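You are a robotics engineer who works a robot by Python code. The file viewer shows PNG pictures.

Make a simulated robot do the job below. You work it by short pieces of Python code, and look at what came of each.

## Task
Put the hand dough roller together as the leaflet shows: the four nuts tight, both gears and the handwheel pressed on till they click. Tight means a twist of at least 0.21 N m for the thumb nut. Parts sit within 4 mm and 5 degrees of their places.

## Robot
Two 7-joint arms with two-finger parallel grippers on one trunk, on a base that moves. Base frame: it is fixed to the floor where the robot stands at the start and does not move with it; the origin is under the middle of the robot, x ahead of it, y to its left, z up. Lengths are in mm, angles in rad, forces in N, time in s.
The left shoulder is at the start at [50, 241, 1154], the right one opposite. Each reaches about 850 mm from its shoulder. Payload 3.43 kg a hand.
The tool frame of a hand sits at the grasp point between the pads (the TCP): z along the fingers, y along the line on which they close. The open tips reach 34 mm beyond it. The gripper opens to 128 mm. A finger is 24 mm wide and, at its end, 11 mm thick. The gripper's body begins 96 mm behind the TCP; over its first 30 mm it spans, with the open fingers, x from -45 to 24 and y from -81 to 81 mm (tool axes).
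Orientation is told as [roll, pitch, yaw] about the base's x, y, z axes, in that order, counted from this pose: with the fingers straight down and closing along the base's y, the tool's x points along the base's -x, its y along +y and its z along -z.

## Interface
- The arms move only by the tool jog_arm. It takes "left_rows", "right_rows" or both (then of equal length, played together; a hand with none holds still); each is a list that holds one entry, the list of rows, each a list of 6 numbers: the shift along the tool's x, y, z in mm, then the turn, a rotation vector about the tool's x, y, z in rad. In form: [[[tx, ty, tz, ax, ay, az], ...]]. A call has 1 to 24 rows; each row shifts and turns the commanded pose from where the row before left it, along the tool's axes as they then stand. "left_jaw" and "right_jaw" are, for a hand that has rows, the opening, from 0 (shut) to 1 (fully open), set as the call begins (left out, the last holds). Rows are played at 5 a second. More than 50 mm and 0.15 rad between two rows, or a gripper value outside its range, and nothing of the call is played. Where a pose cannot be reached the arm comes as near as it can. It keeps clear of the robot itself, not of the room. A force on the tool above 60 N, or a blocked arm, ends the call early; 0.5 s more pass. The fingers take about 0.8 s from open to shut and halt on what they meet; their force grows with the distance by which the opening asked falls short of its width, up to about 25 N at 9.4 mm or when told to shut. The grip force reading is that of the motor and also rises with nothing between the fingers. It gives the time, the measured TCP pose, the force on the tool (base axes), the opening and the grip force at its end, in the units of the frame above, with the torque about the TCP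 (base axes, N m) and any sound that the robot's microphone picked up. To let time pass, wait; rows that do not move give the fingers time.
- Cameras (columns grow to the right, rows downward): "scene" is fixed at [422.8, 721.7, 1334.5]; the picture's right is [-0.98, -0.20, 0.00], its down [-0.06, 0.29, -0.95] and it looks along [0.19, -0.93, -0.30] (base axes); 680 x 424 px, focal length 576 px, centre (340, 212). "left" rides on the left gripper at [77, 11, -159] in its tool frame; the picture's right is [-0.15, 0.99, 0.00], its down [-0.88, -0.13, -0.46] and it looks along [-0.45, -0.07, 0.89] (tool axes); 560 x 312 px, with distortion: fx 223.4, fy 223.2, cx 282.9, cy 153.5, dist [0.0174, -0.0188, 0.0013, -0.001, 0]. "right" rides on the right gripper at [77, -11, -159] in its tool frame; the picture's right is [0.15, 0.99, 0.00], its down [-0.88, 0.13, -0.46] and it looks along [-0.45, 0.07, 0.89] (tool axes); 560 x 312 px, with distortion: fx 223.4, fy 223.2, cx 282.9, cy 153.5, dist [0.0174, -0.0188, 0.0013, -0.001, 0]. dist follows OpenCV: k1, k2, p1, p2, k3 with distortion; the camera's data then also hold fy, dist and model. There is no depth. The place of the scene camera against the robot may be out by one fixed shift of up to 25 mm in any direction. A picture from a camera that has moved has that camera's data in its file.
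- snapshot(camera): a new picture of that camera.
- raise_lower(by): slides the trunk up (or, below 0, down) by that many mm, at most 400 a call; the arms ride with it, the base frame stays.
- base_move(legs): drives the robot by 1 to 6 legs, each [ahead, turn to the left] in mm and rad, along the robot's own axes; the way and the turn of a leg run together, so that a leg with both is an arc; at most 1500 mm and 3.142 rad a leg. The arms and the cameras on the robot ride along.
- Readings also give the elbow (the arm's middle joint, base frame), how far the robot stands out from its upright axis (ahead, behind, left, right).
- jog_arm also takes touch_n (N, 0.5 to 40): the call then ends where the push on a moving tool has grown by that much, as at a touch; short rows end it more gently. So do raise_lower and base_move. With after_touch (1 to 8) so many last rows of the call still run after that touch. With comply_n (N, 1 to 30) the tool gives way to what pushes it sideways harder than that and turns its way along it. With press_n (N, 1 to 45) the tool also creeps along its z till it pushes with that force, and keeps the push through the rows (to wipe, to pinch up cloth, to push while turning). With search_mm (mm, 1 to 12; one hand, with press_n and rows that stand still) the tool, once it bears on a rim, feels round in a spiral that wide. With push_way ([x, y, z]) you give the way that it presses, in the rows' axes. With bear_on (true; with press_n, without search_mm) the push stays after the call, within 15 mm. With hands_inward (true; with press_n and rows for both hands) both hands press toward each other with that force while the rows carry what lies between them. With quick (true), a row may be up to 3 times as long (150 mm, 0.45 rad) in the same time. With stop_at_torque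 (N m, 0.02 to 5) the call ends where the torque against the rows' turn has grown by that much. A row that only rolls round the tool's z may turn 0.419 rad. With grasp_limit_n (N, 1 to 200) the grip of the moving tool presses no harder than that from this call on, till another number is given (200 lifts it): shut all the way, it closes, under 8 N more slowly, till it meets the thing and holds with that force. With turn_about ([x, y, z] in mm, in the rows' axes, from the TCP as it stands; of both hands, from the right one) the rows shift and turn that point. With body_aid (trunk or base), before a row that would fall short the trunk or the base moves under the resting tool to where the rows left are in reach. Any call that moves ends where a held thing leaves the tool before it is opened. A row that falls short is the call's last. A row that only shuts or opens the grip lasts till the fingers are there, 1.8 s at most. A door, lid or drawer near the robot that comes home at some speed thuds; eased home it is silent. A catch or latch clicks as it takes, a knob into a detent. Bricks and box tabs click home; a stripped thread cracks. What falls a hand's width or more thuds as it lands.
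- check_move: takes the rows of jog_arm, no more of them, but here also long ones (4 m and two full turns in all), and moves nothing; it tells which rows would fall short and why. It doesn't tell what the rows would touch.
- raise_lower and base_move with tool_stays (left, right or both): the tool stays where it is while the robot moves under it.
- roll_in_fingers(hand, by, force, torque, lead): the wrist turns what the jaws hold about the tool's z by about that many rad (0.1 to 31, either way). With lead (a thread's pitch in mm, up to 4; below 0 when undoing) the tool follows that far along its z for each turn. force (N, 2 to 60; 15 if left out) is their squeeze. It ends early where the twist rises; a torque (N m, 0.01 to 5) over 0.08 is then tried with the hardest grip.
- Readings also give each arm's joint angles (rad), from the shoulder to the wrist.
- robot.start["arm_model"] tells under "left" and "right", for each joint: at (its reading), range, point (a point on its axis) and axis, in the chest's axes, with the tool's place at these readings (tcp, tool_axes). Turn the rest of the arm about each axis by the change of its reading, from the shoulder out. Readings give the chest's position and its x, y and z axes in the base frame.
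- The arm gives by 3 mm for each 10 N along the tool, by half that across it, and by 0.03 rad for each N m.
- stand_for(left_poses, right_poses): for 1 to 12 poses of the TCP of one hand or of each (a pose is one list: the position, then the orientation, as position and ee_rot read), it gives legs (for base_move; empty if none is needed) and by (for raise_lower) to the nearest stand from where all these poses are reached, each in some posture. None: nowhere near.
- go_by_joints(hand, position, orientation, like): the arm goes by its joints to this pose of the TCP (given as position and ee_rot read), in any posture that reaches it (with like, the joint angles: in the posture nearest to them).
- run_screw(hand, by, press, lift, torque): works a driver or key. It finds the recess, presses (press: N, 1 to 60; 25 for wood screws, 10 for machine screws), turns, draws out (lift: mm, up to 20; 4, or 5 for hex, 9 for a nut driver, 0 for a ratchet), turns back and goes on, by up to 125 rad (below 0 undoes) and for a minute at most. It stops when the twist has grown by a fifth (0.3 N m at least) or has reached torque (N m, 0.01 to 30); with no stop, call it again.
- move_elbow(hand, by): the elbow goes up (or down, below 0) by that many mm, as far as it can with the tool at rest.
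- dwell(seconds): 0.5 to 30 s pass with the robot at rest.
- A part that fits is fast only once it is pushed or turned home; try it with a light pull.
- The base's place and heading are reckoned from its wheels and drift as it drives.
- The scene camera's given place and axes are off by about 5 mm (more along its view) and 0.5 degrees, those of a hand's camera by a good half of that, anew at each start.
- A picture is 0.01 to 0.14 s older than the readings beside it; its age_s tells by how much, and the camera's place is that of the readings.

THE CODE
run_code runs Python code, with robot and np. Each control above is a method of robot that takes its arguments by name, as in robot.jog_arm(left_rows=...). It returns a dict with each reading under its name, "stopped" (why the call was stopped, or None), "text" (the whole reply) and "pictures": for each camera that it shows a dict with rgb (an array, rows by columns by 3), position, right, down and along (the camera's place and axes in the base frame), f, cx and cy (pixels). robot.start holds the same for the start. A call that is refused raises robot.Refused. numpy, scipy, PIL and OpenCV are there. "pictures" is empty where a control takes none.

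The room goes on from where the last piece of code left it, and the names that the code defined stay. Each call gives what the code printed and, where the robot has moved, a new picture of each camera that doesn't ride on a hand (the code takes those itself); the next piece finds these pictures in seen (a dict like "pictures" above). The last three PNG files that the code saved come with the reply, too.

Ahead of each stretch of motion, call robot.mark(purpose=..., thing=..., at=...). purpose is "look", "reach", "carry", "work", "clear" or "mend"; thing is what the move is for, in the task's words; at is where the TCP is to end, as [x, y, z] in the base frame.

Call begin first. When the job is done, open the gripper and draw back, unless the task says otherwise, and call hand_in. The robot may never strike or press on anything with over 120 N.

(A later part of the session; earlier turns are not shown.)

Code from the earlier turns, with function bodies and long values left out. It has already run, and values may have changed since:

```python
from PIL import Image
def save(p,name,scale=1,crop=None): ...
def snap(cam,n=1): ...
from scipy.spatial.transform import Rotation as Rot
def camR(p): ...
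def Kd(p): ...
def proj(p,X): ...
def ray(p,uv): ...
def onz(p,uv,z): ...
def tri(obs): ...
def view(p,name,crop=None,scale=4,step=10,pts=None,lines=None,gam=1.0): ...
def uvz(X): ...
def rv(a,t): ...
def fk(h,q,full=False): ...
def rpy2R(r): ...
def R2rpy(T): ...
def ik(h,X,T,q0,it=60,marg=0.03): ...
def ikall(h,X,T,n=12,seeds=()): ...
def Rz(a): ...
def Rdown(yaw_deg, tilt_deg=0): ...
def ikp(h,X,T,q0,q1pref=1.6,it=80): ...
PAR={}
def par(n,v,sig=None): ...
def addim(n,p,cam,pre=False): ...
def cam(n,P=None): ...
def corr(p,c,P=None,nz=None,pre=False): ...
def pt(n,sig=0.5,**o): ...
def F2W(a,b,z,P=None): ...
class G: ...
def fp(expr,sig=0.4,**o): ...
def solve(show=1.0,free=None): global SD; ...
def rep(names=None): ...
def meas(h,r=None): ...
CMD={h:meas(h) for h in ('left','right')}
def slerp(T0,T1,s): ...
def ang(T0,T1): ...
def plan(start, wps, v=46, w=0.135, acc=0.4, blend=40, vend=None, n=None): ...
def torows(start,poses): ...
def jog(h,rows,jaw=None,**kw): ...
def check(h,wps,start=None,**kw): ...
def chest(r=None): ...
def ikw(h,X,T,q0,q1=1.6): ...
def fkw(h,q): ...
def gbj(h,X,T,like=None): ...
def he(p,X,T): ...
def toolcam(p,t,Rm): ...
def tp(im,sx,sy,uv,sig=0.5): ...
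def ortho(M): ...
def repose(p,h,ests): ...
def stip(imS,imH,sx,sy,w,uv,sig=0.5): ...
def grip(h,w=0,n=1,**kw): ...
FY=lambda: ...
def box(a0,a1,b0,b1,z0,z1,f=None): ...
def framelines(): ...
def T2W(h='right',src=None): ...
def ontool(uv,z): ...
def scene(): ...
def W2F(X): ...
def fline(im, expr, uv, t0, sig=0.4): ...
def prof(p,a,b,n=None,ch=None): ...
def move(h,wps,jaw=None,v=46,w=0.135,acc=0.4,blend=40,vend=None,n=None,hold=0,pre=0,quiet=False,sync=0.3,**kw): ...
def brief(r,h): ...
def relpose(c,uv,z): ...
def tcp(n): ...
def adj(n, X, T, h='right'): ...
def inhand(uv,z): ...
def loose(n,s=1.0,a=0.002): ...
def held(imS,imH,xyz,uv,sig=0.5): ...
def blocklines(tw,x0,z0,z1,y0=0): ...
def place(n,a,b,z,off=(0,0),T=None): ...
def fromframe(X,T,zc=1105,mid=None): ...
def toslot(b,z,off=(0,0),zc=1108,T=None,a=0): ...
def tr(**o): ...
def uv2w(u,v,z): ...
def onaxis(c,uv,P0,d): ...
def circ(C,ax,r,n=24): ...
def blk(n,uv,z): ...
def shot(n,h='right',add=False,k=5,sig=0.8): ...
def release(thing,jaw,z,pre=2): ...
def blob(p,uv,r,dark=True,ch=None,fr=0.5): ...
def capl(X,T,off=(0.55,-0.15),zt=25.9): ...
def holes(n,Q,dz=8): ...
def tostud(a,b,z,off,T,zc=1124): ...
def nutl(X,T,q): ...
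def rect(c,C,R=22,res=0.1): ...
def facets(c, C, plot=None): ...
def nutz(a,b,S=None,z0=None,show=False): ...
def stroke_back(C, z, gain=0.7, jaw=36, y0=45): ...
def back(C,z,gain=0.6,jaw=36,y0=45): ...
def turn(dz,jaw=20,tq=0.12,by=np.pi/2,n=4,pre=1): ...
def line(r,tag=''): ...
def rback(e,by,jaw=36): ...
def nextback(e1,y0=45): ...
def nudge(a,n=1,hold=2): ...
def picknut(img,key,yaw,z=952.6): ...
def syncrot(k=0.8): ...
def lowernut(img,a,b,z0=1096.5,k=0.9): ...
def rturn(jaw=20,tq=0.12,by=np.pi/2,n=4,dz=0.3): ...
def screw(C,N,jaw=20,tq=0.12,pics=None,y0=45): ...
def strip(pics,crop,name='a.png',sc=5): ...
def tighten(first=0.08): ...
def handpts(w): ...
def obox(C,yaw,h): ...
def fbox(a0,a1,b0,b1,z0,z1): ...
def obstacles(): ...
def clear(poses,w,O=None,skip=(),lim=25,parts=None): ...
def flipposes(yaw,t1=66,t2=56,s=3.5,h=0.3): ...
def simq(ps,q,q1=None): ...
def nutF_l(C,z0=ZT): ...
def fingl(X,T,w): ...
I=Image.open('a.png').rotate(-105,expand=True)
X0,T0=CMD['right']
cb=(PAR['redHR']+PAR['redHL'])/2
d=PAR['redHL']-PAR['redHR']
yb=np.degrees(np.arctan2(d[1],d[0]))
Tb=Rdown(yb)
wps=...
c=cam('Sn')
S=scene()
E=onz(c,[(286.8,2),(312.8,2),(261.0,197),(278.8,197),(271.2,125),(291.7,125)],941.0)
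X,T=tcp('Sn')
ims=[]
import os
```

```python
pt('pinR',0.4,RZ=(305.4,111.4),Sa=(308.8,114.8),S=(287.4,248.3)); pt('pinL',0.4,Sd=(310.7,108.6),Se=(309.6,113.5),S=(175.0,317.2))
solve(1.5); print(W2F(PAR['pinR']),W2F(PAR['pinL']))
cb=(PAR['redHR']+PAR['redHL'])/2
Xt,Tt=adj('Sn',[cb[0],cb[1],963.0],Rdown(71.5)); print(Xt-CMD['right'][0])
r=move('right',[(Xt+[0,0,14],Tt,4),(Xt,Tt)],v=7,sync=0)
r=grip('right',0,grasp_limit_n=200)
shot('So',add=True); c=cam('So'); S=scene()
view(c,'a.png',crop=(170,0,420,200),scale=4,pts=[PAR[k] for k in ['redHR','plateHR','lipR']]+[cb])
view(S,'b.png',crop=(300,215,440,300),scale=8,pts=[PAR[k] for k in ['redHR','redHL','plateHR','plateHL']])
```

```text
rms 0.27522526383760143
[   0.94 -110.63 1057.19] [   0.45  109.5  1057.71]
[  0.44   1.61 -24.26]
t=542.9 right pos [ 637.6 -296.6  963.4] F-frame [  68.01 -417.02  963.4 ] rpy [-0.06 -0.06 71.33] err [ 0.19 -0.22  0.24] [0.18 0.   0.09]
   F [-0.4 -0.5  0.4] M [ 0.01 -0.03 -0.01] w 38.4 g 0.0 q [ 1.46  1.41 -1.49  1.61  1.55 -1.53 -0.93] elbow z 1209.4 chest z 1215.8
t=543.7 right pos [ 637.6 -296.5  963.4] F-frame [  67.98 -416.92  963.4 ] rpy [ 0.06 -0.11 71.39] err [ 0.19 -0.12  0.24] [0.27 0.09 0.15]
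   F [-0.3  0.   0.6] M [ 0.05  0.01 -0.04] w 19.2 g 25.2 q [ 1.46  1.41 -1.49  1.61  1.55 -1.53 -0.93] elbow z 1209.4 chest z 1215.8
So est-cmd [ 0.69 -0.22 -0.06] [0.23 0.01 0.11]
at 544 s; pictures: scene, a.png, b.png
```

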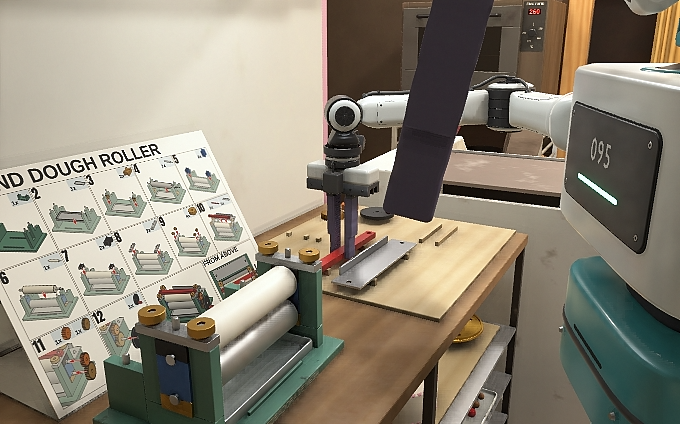

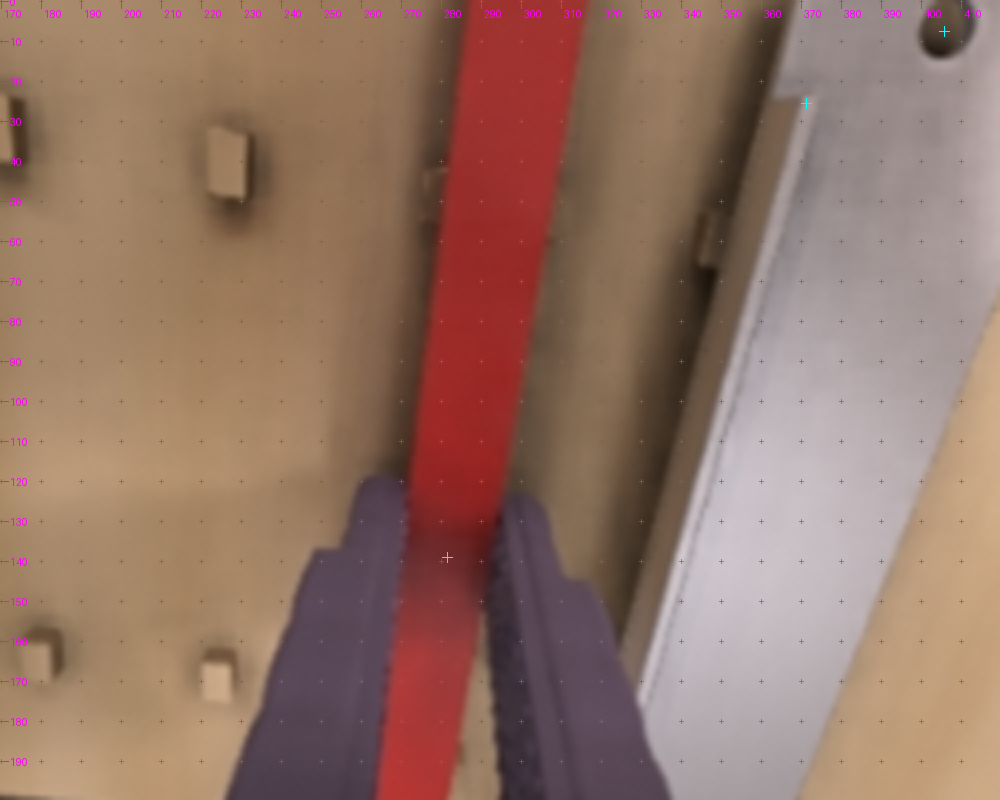

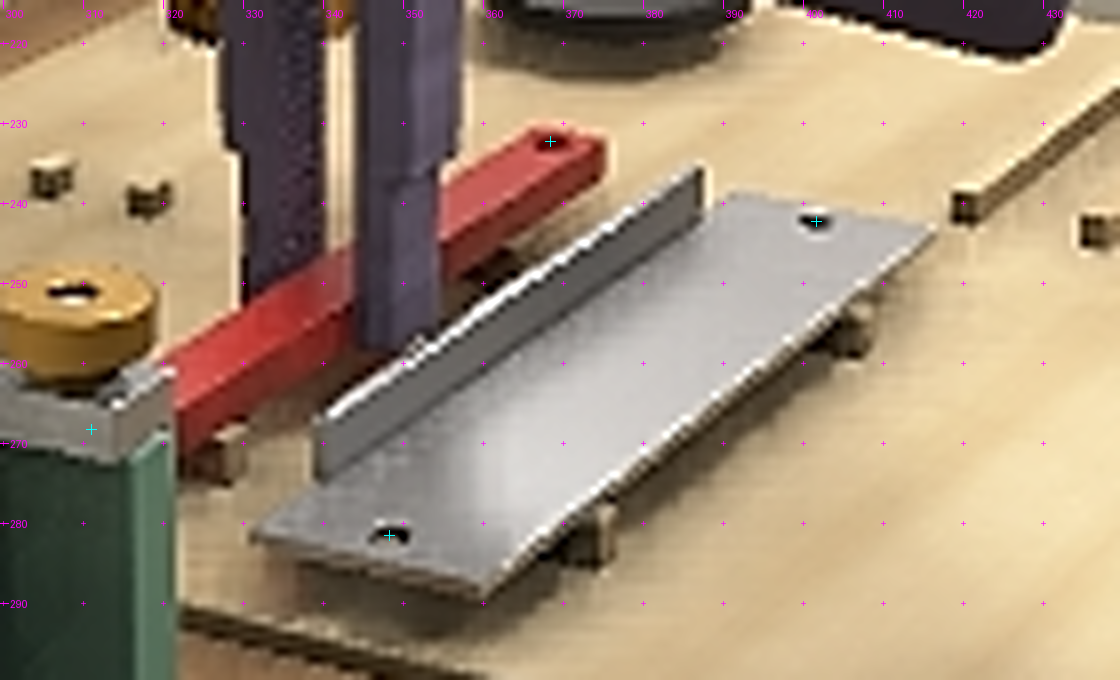

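```python
pt('plateHR',0.5,So=(406.2,7.3)); pt('lipR',0.6,So=(371.3,25.0)); solve(1.5)
X,T=tcp('So'); Q=np.array([T.T@(PAR[k]-X) for k in ('redHR','redHL')]); print(Q)
E=inhand([(285.8,2),(316.8,2),(263.8,197),(281.8,197)],Q[:,2].mean()); 
yR=np.interp([110,-110],[E[2:,0].mean(),E[:2,0].mean()],[E[2:,1].mean(),E[:2,1].mean()]); sl=(E[:2,1].mean()-E[2:,1].mean())/(E[:2,0].mean()-E[2:,0].mean()); print(yR,np.degrees(sl))
y0=E[:,1].mean()-sl*E[:,0].mean(); Q[:,1]=y0+sl*Q[:,0]; print(Q)
def fit2(Q,PR,PL,z):
    # level tool pose that puts the two in-hand holes (right, left) over PR, PL
    dq=Q[1]-Q[0]; dw=PL-PR; T0=Rdown(0); v=T0@dq
    T=Rdown(np.degrees(np.arctan2(dw[1],dw[0])-np.arctan2(v[1],v[0]))); X=(PR+PL)/2-T@Q.mean(0); X[2]=z; return X,T
Xt,Tt=fit2(Q,PAR['pinR'],PAR['pinL'],1099); print(Xt,np.degrees(R2rpy(Tt)))
syncrot(); X0,T0=CMD['right']
robot.mark(purpose='carry',thing='red bar',at=[float(Xt[0]),float(Xt[1]),1078])
wps=[(X0+[0,0,90],T0,45),(F2W(30,-330,1122),slerp(T0,Tt,0.5),45),([Xt[0],Xt[1],1120],Tt,14),(Xt,Tt)]
ps=plan(CMD['right'],wps,v=42,acc=0.3); print([ (W2F(X+T@np.array([-122,0,34])).round(0)[1:]).tolist() for X,T in ps])
r=move('right',wps,v=42,acc=0.3,sync=0)
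shot('Sp',add=True); c=cam('Sp'); S=scene(); holes('Sp',Q,11.5); X,T=tcp('Sp')
view(c,'a.png',crop=(200,0,400,200),scale=5,lines=framelines())
view(S,'b.png',crop=(135,280,225,350),scale=11,pts=[X+T@q for q in Q]+[PAR['pinL']])
view(S,'c.png',crop=(250,215,330,275),scale=12,pts=[X+T@q for q in Q]+[PAR['pinR']])
```

```text
rms 0.2746691977515127
[[ 109.64    0.08   21.98]
 [-110.52    1.11   22.3 ]]
in hand [[99.7, -10.3, 22.1], [102.7, 10.4, 22.1], [-66.3, -8.5, 22.1], [-63.9, 9.6, 22.1]] mean [18.03  0.3  22.14]
[0.07 0.53] -0.15978752401158597
[[ 109.64    0.04   21.98]
 [-110.52    0.66   22.3 ]]
[ 678.76  122.75 1099.  ] [ 0.    0.   75.22]
[[-295.0, 939.0], [-295.0, 962.0], [-293.0, 996.0], [-275.0, 1033.0], [-245.0, 1059.0], [-211.0, 1079.0], [-172.0, 1088.0], [-130.0, 1088.0], [-89.0, 1087.0], [-47.0, 1087.0], [-6.0, 1087.0], [36.0, 1087.0], [77.0, 1086.0], [109.0, 1086.0], [121.0, 1072.0], [121.0, 1065.0]]
t=547.3 right pos [ 679.6  124.3 1096.7] F-frame [   1.47    0.71 1096.7 ] rpy [-0.11  0.   75.34] err [ 0.84  1.55 -2.3 ] [-0.03 -0.11  0.13]
   F [ 0.6 -0.9 -0.4] M [ 0.01 -0.02 -0.01] w 19.2 g 25.1 q [ 1.78  0.36 -1.49  1.36  1.74 -1.76 -0.17] elbow z 1273.8 chest z 1209.8
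Sp est-cmd [ 0.75  1.62 -1.1 ] [-0.06 -0.11  0.12]
holes [[1.5, -109.3, 1064.7], [0.6, 110.9, 1064.3]]
at 547 s; pictures: scene, a.png, b.png, c.png
```

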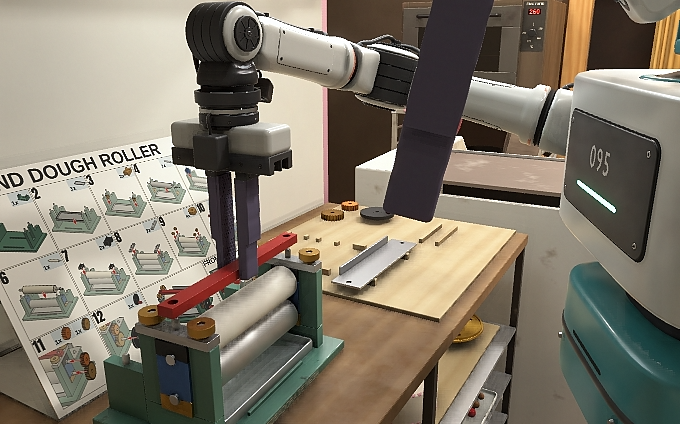

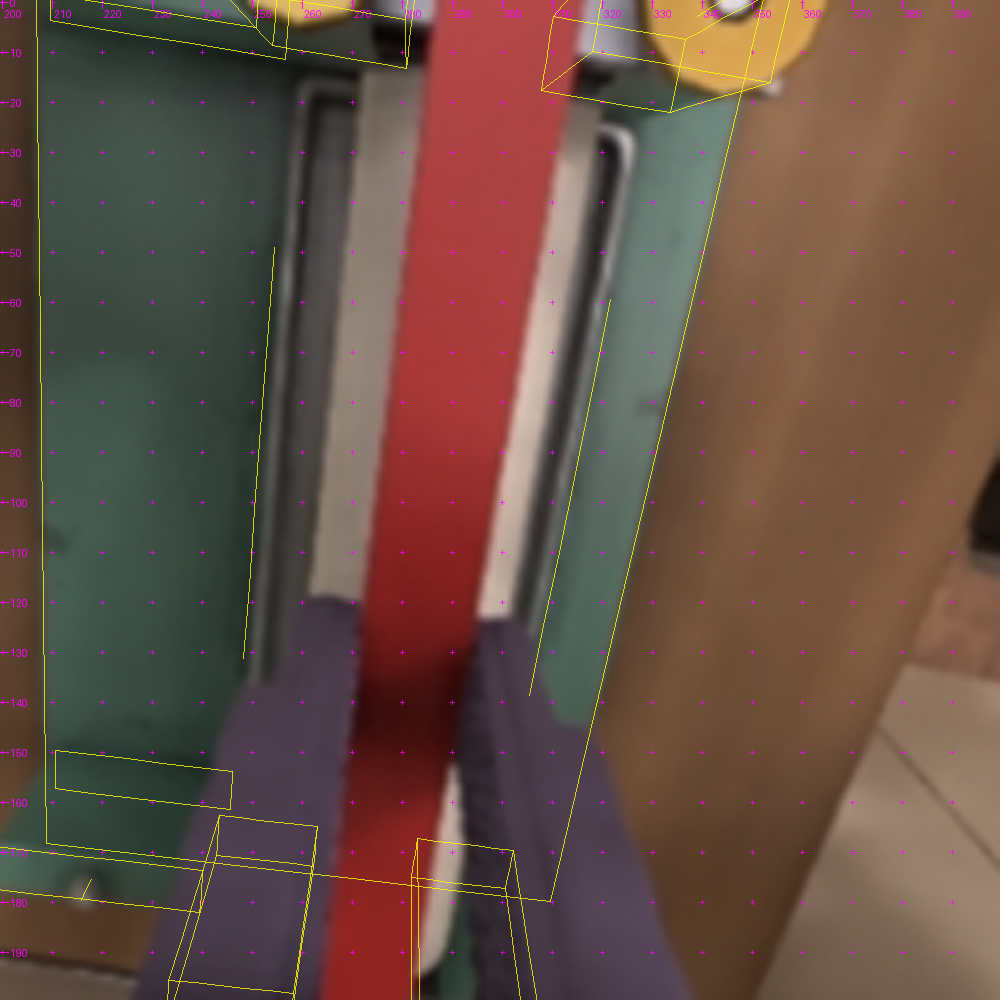

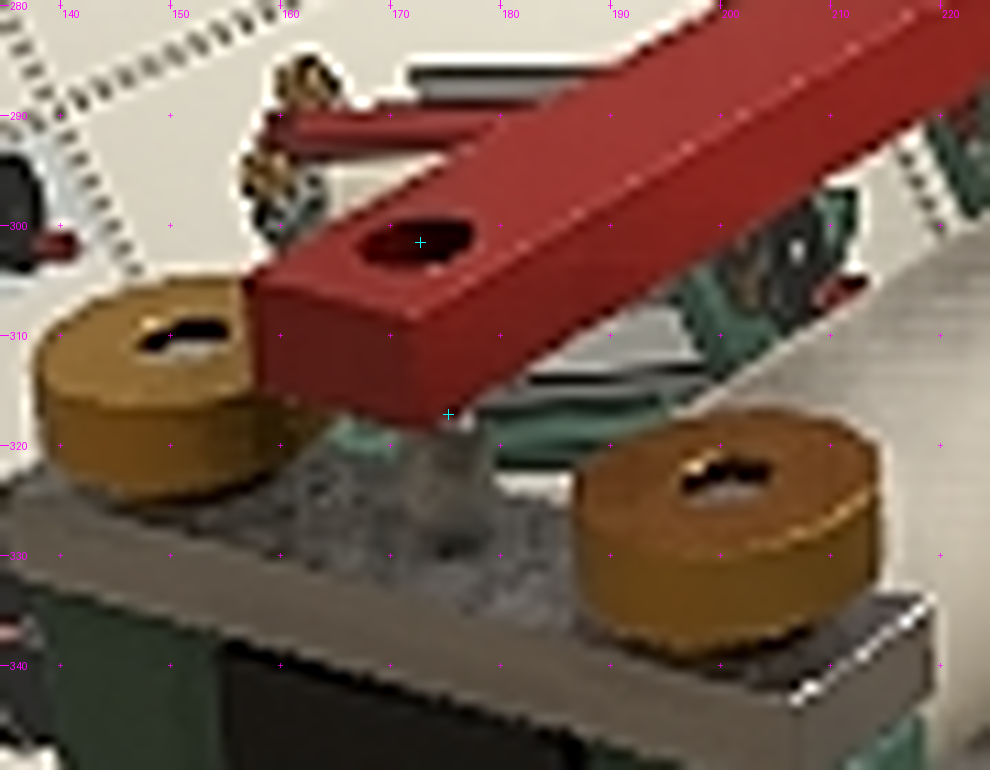

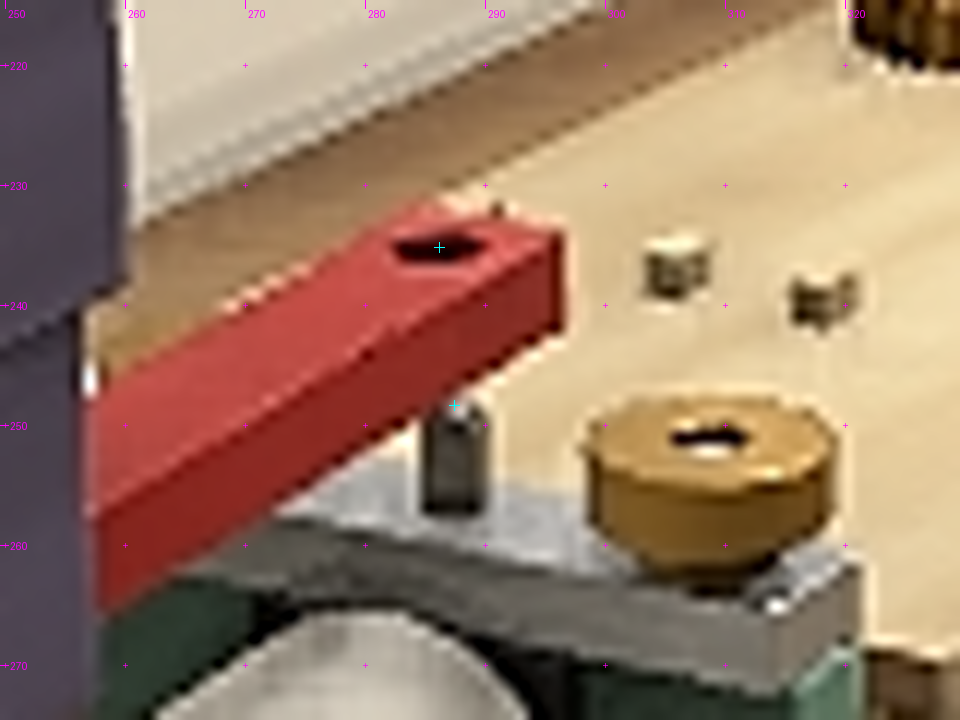

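```python
held('S','Sp',Q[0],(286.2,235.2),0.5); held('S','Sp',Q[1],(172.4,301.5),0.5); fp('(-sa,-W,zst)',0.7,Sp=(346.2,-0.3)); fp('(ap,W,zpin)',0.7,Sp=(216.3,179.3))
solve(1.5); holes('Sp',Q,11.5)
Xg,Tg=fit2(Q,PAR['pinR'],PAR['pinL'],1094.0); Xt,Tt=adj('Sp',Xg,Tg); print(Xt-CMD['right'][0])
r=move('right',[(Xt,Tt,0.5),(Xt+[0,0,-19],Tt)],v=2.8,sync=0,touch_n=5)
S=scene(); view(S,'b.png',crop=(135,225,330,355),scale=6,step=0)
```

```text
rms 0.2742018930739689
holes [[1.8, -109.4, 1064.7], [0.9, 110.7, 1064.3]]
[-0.89 -1.04 -4.17]
t=550.0 right pos [ 679.6  123.5 1078.6] F-frame [   1.71   -0.06 1078.6 ] rpy [-0.11 -0.11 75.34] err [1.13 0.5  0.  ] [ 0.03 -0.24  0.23]
   F [-1.1 -0.1  1.4] M [ 0.07 -0.02 -0.01] w 19.2 g 24.9 q [ 1.77  0.38 -1.53  1.4   1.74 -1.72 -0.16] elbow z 1268.0 chest z 1206.0
   >> stopped in row 11 (right hand): the force on the tool changed by as much as was asked; the commanded pose now lies on the row's line, as far along as the tool got
at 550 s; pictures: scene, b.png
```

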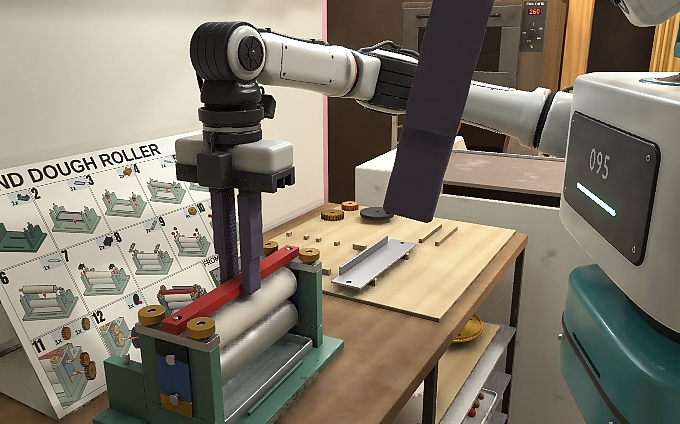

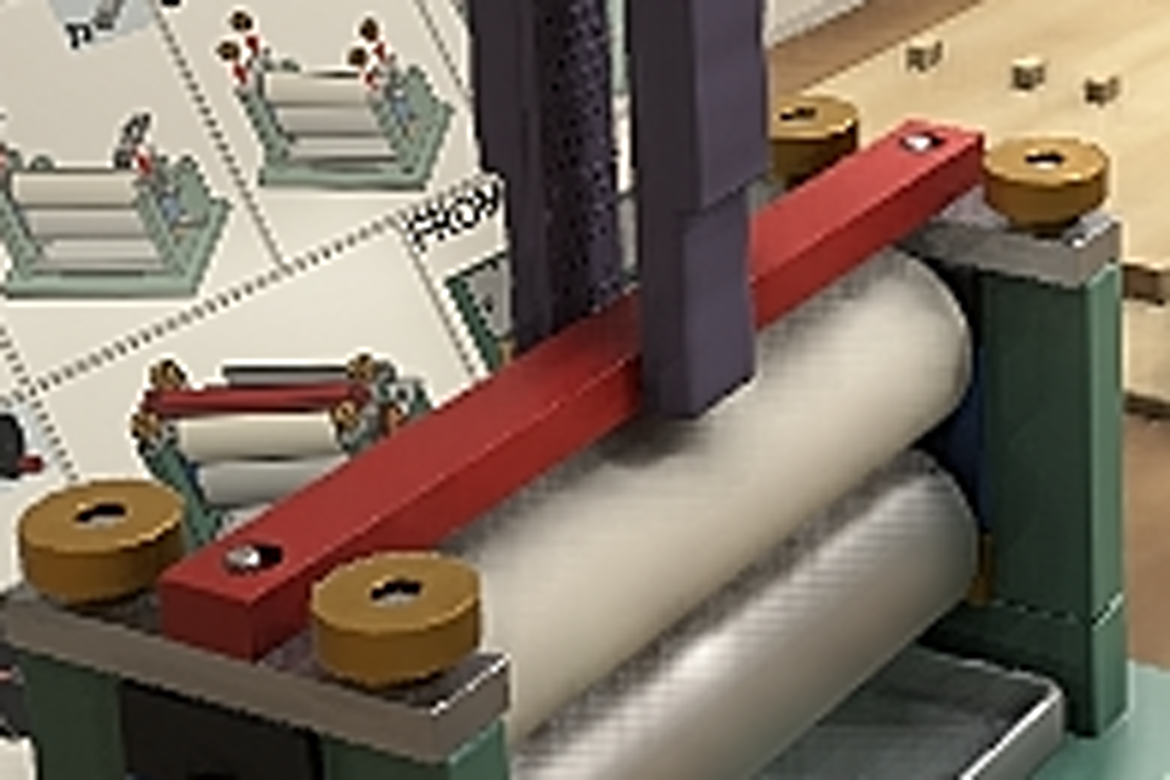

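```python
r=release('red bar',34,1108,pre=1); X0,T0=CMD['right']
cp=(PAR['plateHR']+PAR['plateHL'])/2; d=PAR['plateHL']-PAR['plateHR']; yp=np.degrees(np.arctan2(d[1],d[0])); print(cp,yp,np.linalg.norm(d)); Tp=Rdown(yp)
robot.mark(purpose='reach',thing='feed plate',at=[float(cp[0]),float(cp[1]),957])
wps=[(F2W(0,-15,1120),T0,10),(F2W(-5,-200,1118),slerp(T0,Tp,0.65),60),([cp[0],cp[1],1040],Tp,35),([cp[0],cp[1],992],Tp)]
r=move('right',wps,jaw=69,v=49,w=0.14,sync=0)
shot('Sq',add=True); c=cam('Sq'); S=scene()
view(c,'a.png',crop=(200,0,400,200),scale=5,pts=[PAR[k] for k in ['plateHR','lipR']]+[cp])
view(S,'b.png',crop=(135,225,330,355),scale=6,step=0)
```

```text
[ 566.63 -272.09  932.43] 71.47407475026439 220.04014863578584
t=554.3 right pos [ 568.1 -271.1  991.7] F-frame [  -5.65 -410.04  991.7 ] rpy [-0.29  0.   71.39] err [ 1.47  0.99 -0.3 ] [-0.09 -0.27 -0.08]
   F [-0.7  0.2  0.5] M [ 0.   -0.01 -0.04] w 69.0 g 0.1 q [ 1.57  1.6  -1.51  1.94  1.59 -1.62 -0.79] elbow z 1209.9 chest z 1207.9
Sq est-cmd [ 0.55  0.72 -0.14] [-0.06 -0.26 -0.1 ]
at 554 s; pictures: scene, a.png, b.png
```

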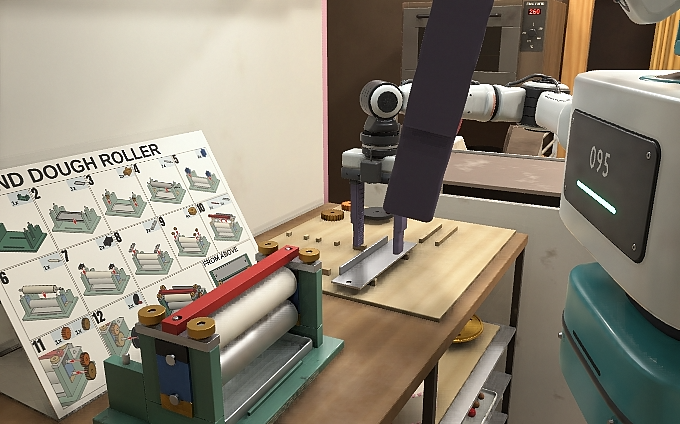

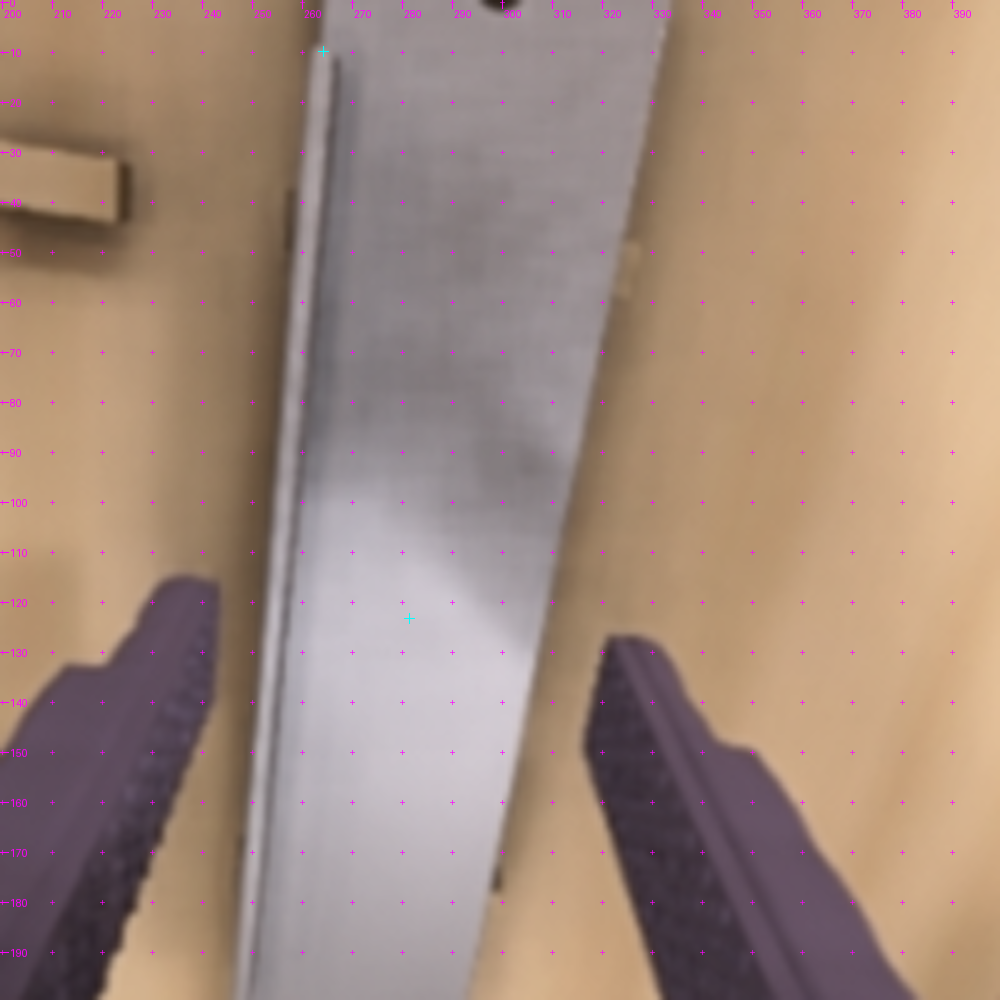

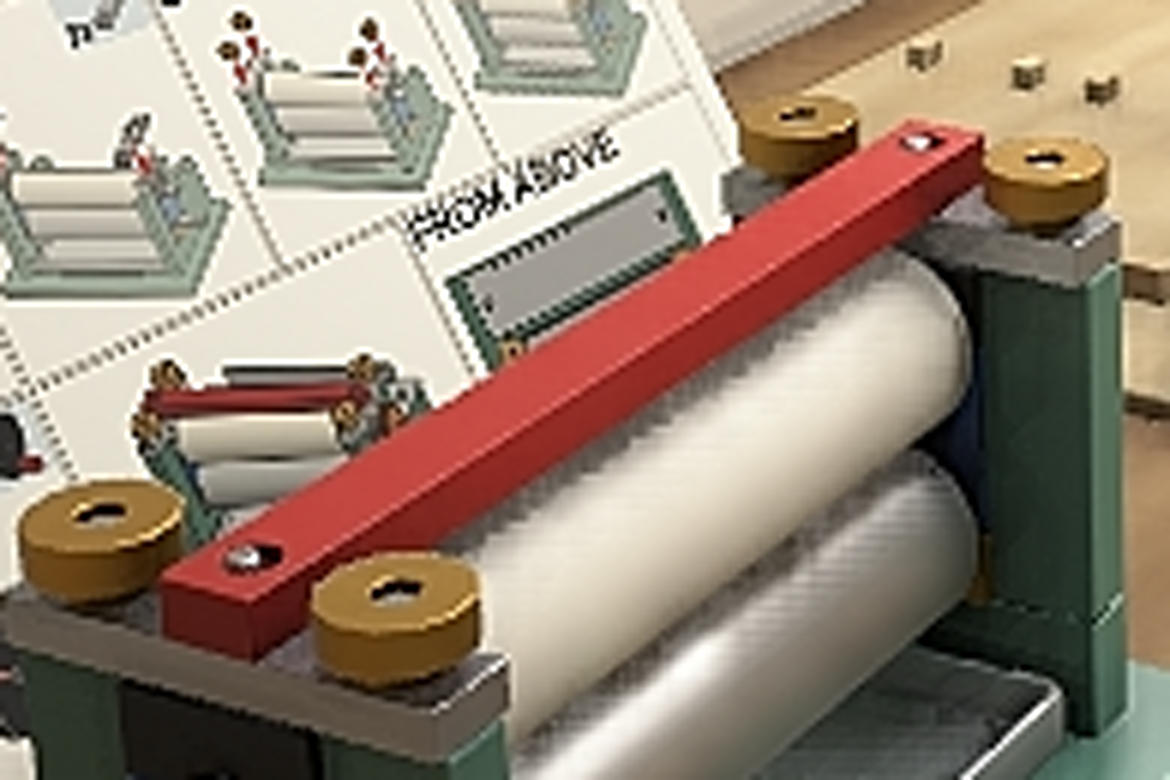

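```python
pt('lipR',0.6,Sq=(264.0,9.3)); solve(1.5); X,T=tcp('Sq')
E=np.vstack([onz(c,[(332.8,5),(293.5,196)],932.4),onz(c,[(262.2,12),(246.6,196)],947.5)]); print(((E-X)@T).round(1))
cp=(PAR['plateHR']+PAR['plateHL'])/2
Xt,Tt=adj('Sq',[cp[0],cp[1],955.5],Rdown(yp)); print(Xt-CMD['right'][0])
r=move('right',[(Xt+[0,0,24],Tt,6),(Xt,Tt)],v=9,sync=0)
r=grip('right',0,grasp_limit_n=18)
shot('Sr',add=True); c=cam('Sr'); S=scene()
view(c,'a.png',crop=(190,0,390,200),scale=5,pts=[PAR[k] for k in ['plateHR','lipR']]+[cp])
view(S,'b.png',crop=(300,215,440,300),scale=8,pts=[PAR[k] for k in ['plateHR','plateHL']])
```

```text
rms 0.2739030165749731
[[107.8  28.   59.3]
 [-89.5  27.5  59.4]
 [ 93.7 -27.5  44.4]
 [-85.1 -27.8  44.5]]
[ -0.37  -0.88 -36.36]
t=556.0 right pos [ 565.7 -272.6  955.4] F-frame [  -7.59 -412.1   955.4 ] rpy [-0.29  0.11 71.39] err [-1.   -0.22 -0.13] [-0.25 -0.47 -0.18]
   F [-0.2  0.3 -0.4] M [-0.01 -0.03  0.01] w 69.0 g 0.1 q [ 1.5   1.61 -1.56  1.94  1.55 -1.51 -0.79] elbow z 1206.1 chest z 1207.9
t=557.6 right pos [ 565.8 -272.5  955.5] F-frame [  -7.52 -411.98  955.5 ] rpy [-0.17  0.23 71.45] err [-0.9  -0.12 -0.03] [-0.32 -0.33 -0.12]
   F [1.3 0.4 0.6] M [-0.12  0.1   0.02] w 55.5 g 15.1 q [ 1.5   1.61 -1.56  1.94  1.55 -1.52 -0.79] elbow z 1206.1 chest z 1207.9
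Sr est-cmd [-1.23 -0.14 -0.48] [-0.38 -0.3  -0.13]
at 558 s; pictures: scene, a.png, b.png
```

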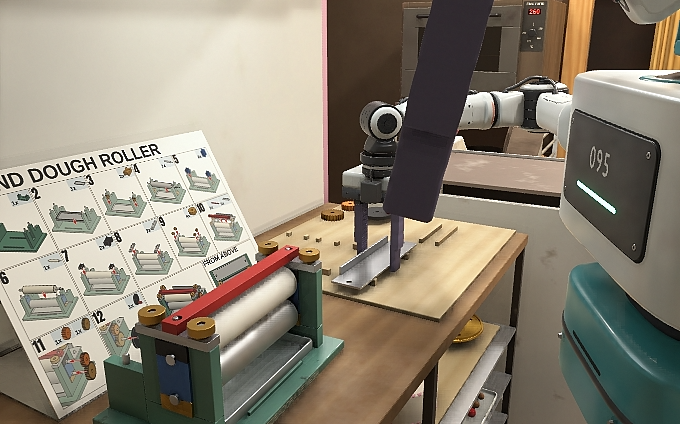

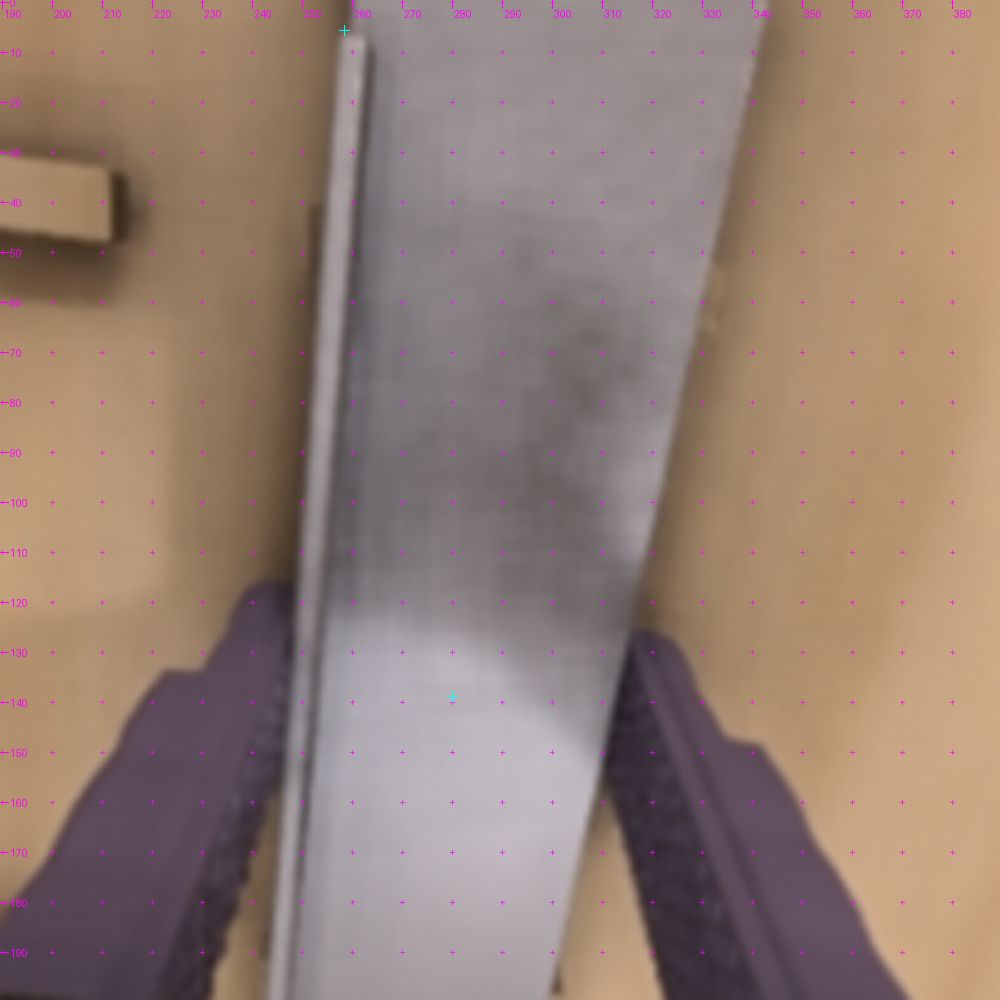

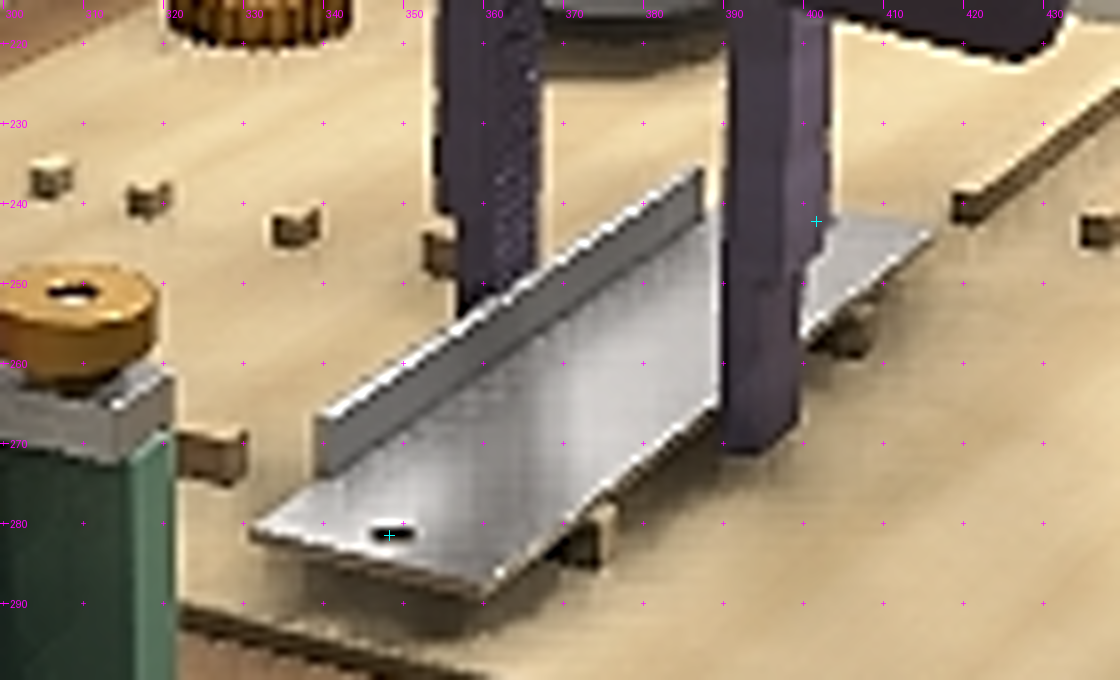

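```python
X,T=tcp('Sr'); zt_=X[2]-932.45
L_=inhand([(260.4,6.8)],X[2]-947.3)[0]; E=inhand([(342.3,5),(300.0,196)],zt_); E2=inhand([(257.7,12),(243.4,196)],X[2]-947.5)
dl=T.T@(PAR['plateHR']-PAR['lipR']); print('hole from lip',dl, 'model',T.T@(PAR['plateHR']-X),T.T@(PAR['plateHL']-X))
xR=0.5*(L_[0]+dl[0])+0.5*(T.T@(PAR['plateHR']-X))[0]
sl=0.5*((E[0,1]-E[1,1])/(E[0,0]-E[1,0])+(E2[0,1]-E2[1,1])/(E2[0,0]-E2[1,0])); y0=0.5*(E[:,1].mean()-sl*E[:,0].mean()+E2[:,1].mean()-sl*E2[:,0].mean())
Q=np.array([[x,y0+sl*x,zt_] for x in (xR,xR-220.05)]); print(Q)
g=G(PAR); PR,PL=F2W(g['ap'],-g['W'],0),F2W(g['ap'],g['W'],0)
Xt,Tt=fit2(Q,PR,PL,1030); ua=F2W(1,0,0)-F2W(0,0,0); ub=F2W(0,1,0)-F2W(0,0,0)
syncrot(); X0,T0=CMD['right']
robot.mark(purpose='carry',thing='feed plate',at=[float(Xt[0]),float(Xt[1]),1010])
wps=[(X0+[0,0,90],T0,45),(F2W(45,-320,1116),slerp(T0,Tt,0.5),45),(Xt+9*ua+[0,0,86],Tt,22),(Xt+9*ua+[0,0,25],Tt,10),(Xt+4*ua,Tt)]
ps=plan(CMD['right'],wps,v=42,acc=0.3); print([ (W2F(X+T@np.array([-122,28,26])).round(0)).tolist() for X,T in ps]); clear(ps[3:],56,skip=('plate','lip','bar'))
```

```text
in hand [[93.3, -25.7, 7.9]] mean [ 93.28 -25.67   7.85]
in hand [[103.5, 28.0, 22.7], [-60.6, 27.8, 22.7]] mean [21.45 27.9  22.7 ]
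in hand [[90.3, -27.1, 7.7], [-56.1, -27.5, 7.7]] mean [ 17.07 -27.29   7.65]
hole from lip [15.52 26.22 14.68] model [109.26  -0.75  23.12] [-110.8    -0.65   22.31]
[[ 109.03    0.51   22.7 ]
 [-111.02    0.     22.7 ]]
[[-27.0, -289.0, 938.0], [-27.0, -289.0, 960.0], [-26.0, -287.0, 994.0], [-18.0, -271.0, 1029.0], [-4.0, -243.0, 1054.0], [11.0, -214.0, 1075.0], [22.0, -178.0, 1088.0], [28.0, -138.0, 1090.0], [33.0, -98.0, 1090.0], [38.0, -58.0, 1090.0], [42.0, -19.0, 1090.0], [47.0, 21.0, 1090.0], [52.0, 61.0, 1090.0], [57.0, 101.0, 1090.0], [59.0, 121.0, 1062.0], [59.0, 121.0, 1030.0], [56.0, 121.0, 1011.0], [54.0, 121.0, 1004.0]]
clear: {('finger', 'rollers'): (12.8, 14), ('finger', 'capR'): (22.6, 8)} of 15
at 558 s; pictures: none, as the robot has not moved
```

```python
r=move('right',wps,v=42,acc=0.3,sync=0)
shot('Ss',add=True); c=cam('Ss'); S=scene(); holes('Ss',Q,3); X,T=tcp('Ss')
view(c,'a.png',crop=(220,0,420,200),scale=5,lines=framelines())
view(S,'b.png',crop=(90,315,170,385),scale=12,pts=[X+T@q for q in Q]+[F2W(g['ap'],g['W'],g['zpin'])])
view(S,'c.png',crop=(200,240,280,300),scale=12,pts=[X+T@q for q in Q]+[F2W(g['ap'],-g['W'],g['zpin'])])
```

```text
t=561.7 right pos [ 756.8  100.9 1030.9] F-frame [  82.12   -2.26 1030.9 ] rpy [ 0.06 -0.17 75.17] err [-0.7  -1.11  0.9 ] [ 0.18  0.01 -0.21]
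   F [-0.3  0.5 -1.3] M [-0.04  0.03  0.  ] w 55.5 g 14.9 q [ 1.67  0.3  -1.55  1.05  1.63 -1.66 -0.44] elbow z 1237.6 chest z 1206.3
Ss est-cmd [-0.38 -1.    0.4 ] [ 0.23 -0.06 -0.17]
holes [[81.9, -110.8, 1004.2], [82.5, 109.3, 1005.0]]
at 562 s; pictures: scene, a.png, b.png, c.png
```

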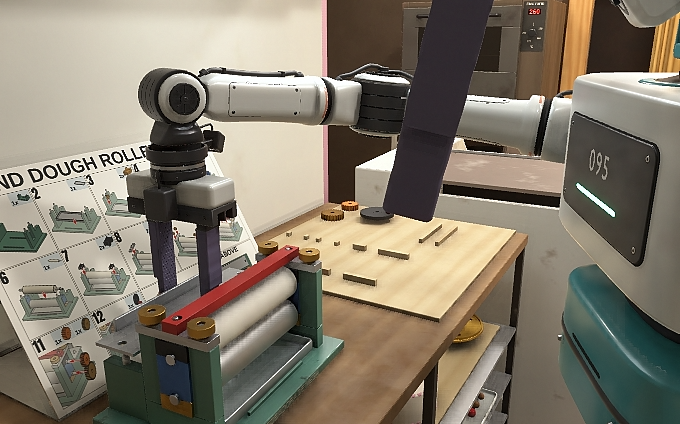

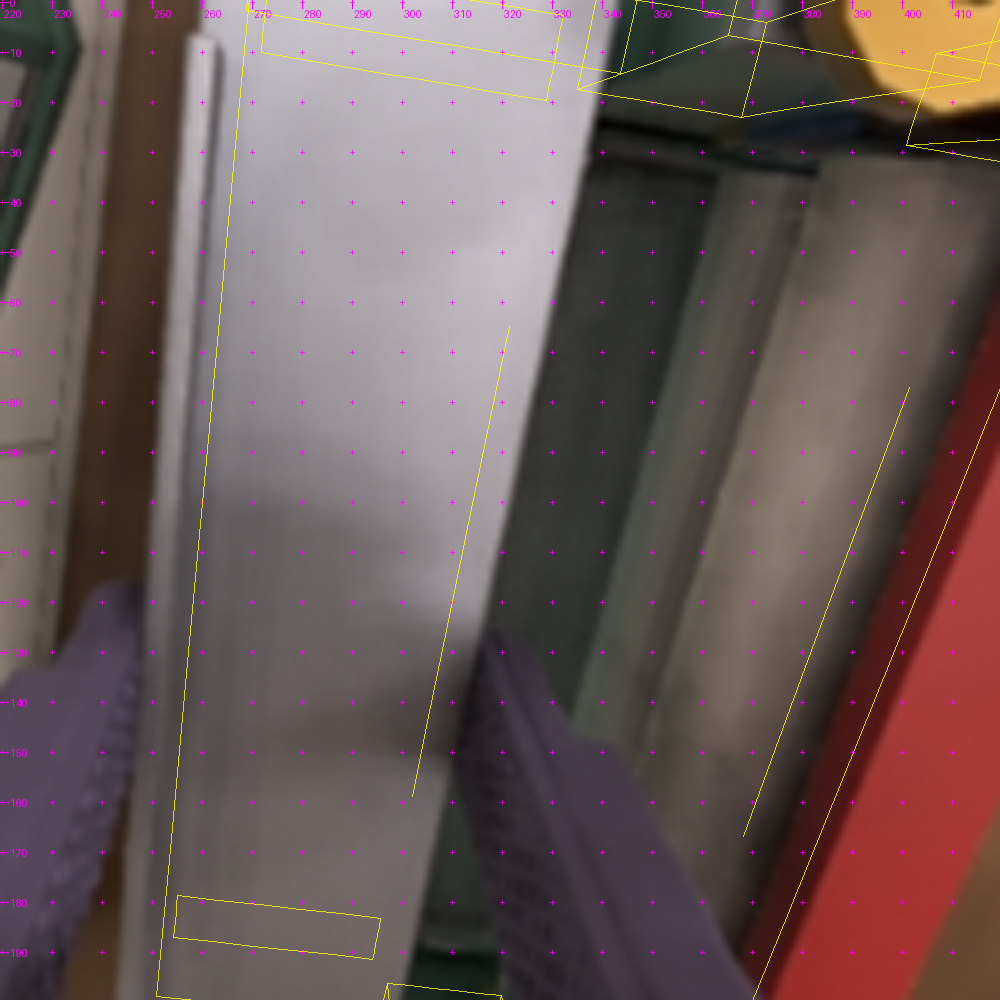

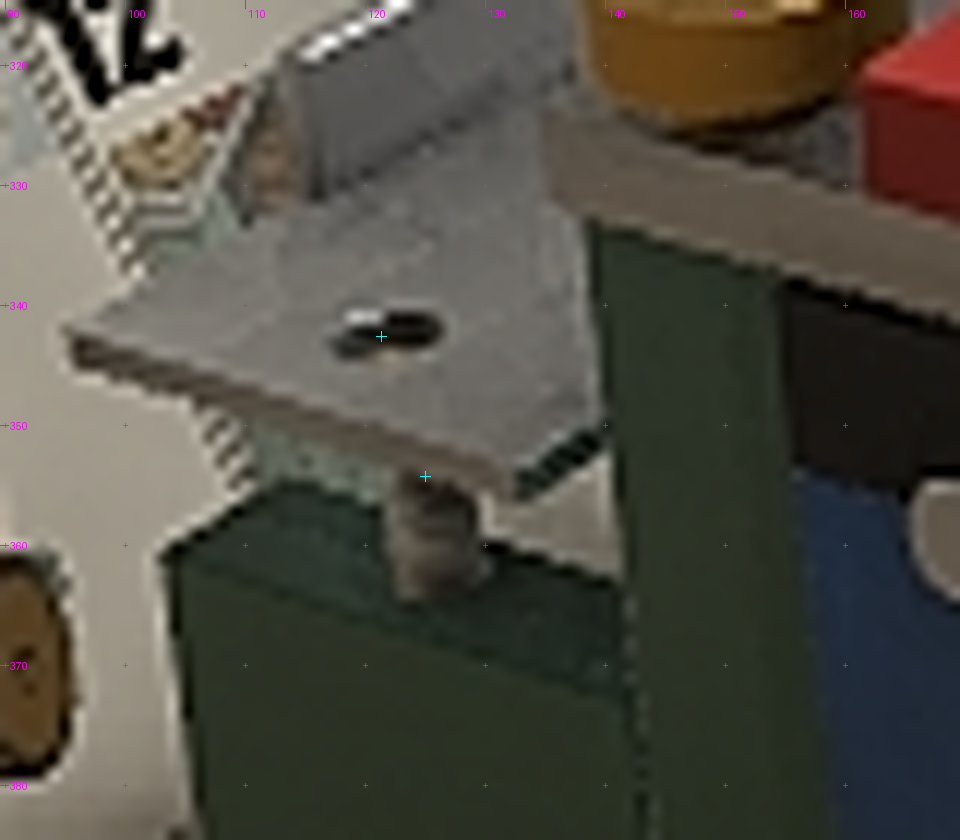

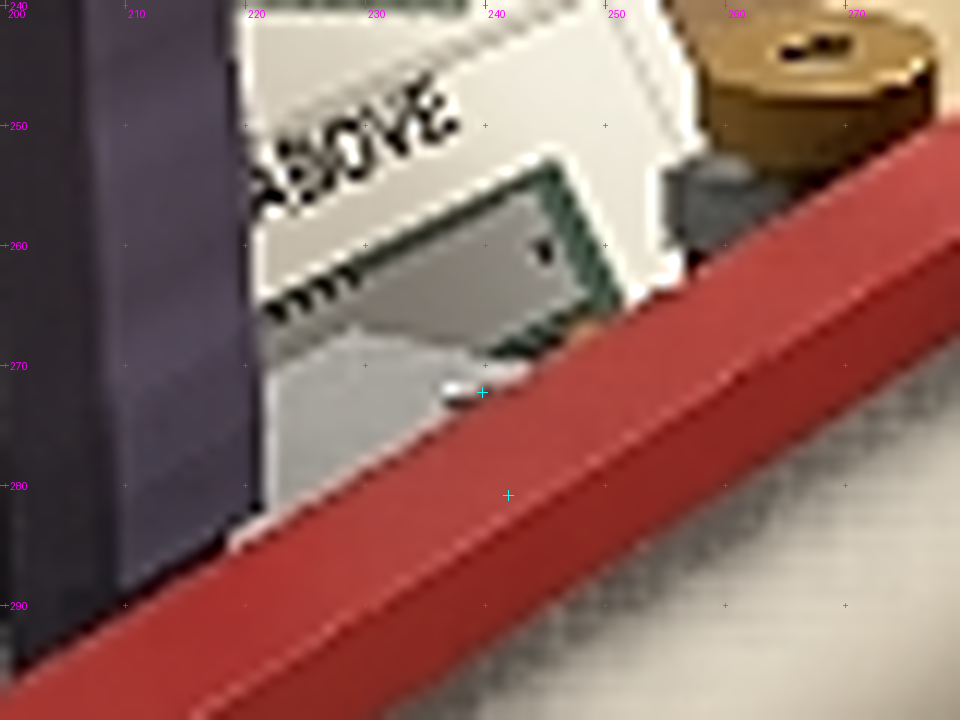

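```python
held('S','Ss',Q[1],(121.7,342.5),0.5); solve(1.5); g=G(PAR); holes('Ss',Q,3); print(g['ap'])
PR,PL=F2W(g['ap'],-g['W'],0),F2W(g['ap'],g['W'],0)
Xg,Tg=fit2(Q,PR,PL,1024.5); Xt,Tt=adj('Ss',Xg,Tg); print(Xt-CMD['right'][0])
Xt[:2]=CMD['right'][0][:2]+0.92*(Xt-CMD['right'][0])[:2]
r=move('right',[(Xt,Tt,0.5),(Xt+[0,0,-17],Tt)],v=2.6,sync=0,touch_n=4)
S=scene(); X,T=meas('right'); view(S,'b.png',crop=(90,325,170,395),scale=12,step=0)
view(snap('right',4),'a.png',crop=(220,0,420,200),scale=4,step=0)
```

```text
rms 0.2735974838209284
holes [[81.7, -111.0, 1004.2], [82.3, 109.1, 1005.0]]
78.26868331396128
[-3.35  1.95 -5.82]
t=564.6 right pos [ 753.2  102.4 1011.4] F-frame [  78.24   -1.74 1011.4 ] rpy [ 0.17 -0.11 75.63] err [-0.92 -0.61  0.  ] [0.36 0.09 0.1 ]
   F [-0.5  0.3 -0.1] M [-0.02  0.08 -0.11] w 55.5 g 14.6 q [ 1.64  0.31 -1.55  1.07  1.61 -1.64 -0.43] elbow z 1227.9 chest z 1206.3
   >> stopped in row 12 (right hand): the force on the tool changed by as much as was asked; the commanded pose now lies on the row's line, as far along as the tool got
at 565 s; pictures: scene, b.png, a.png
```

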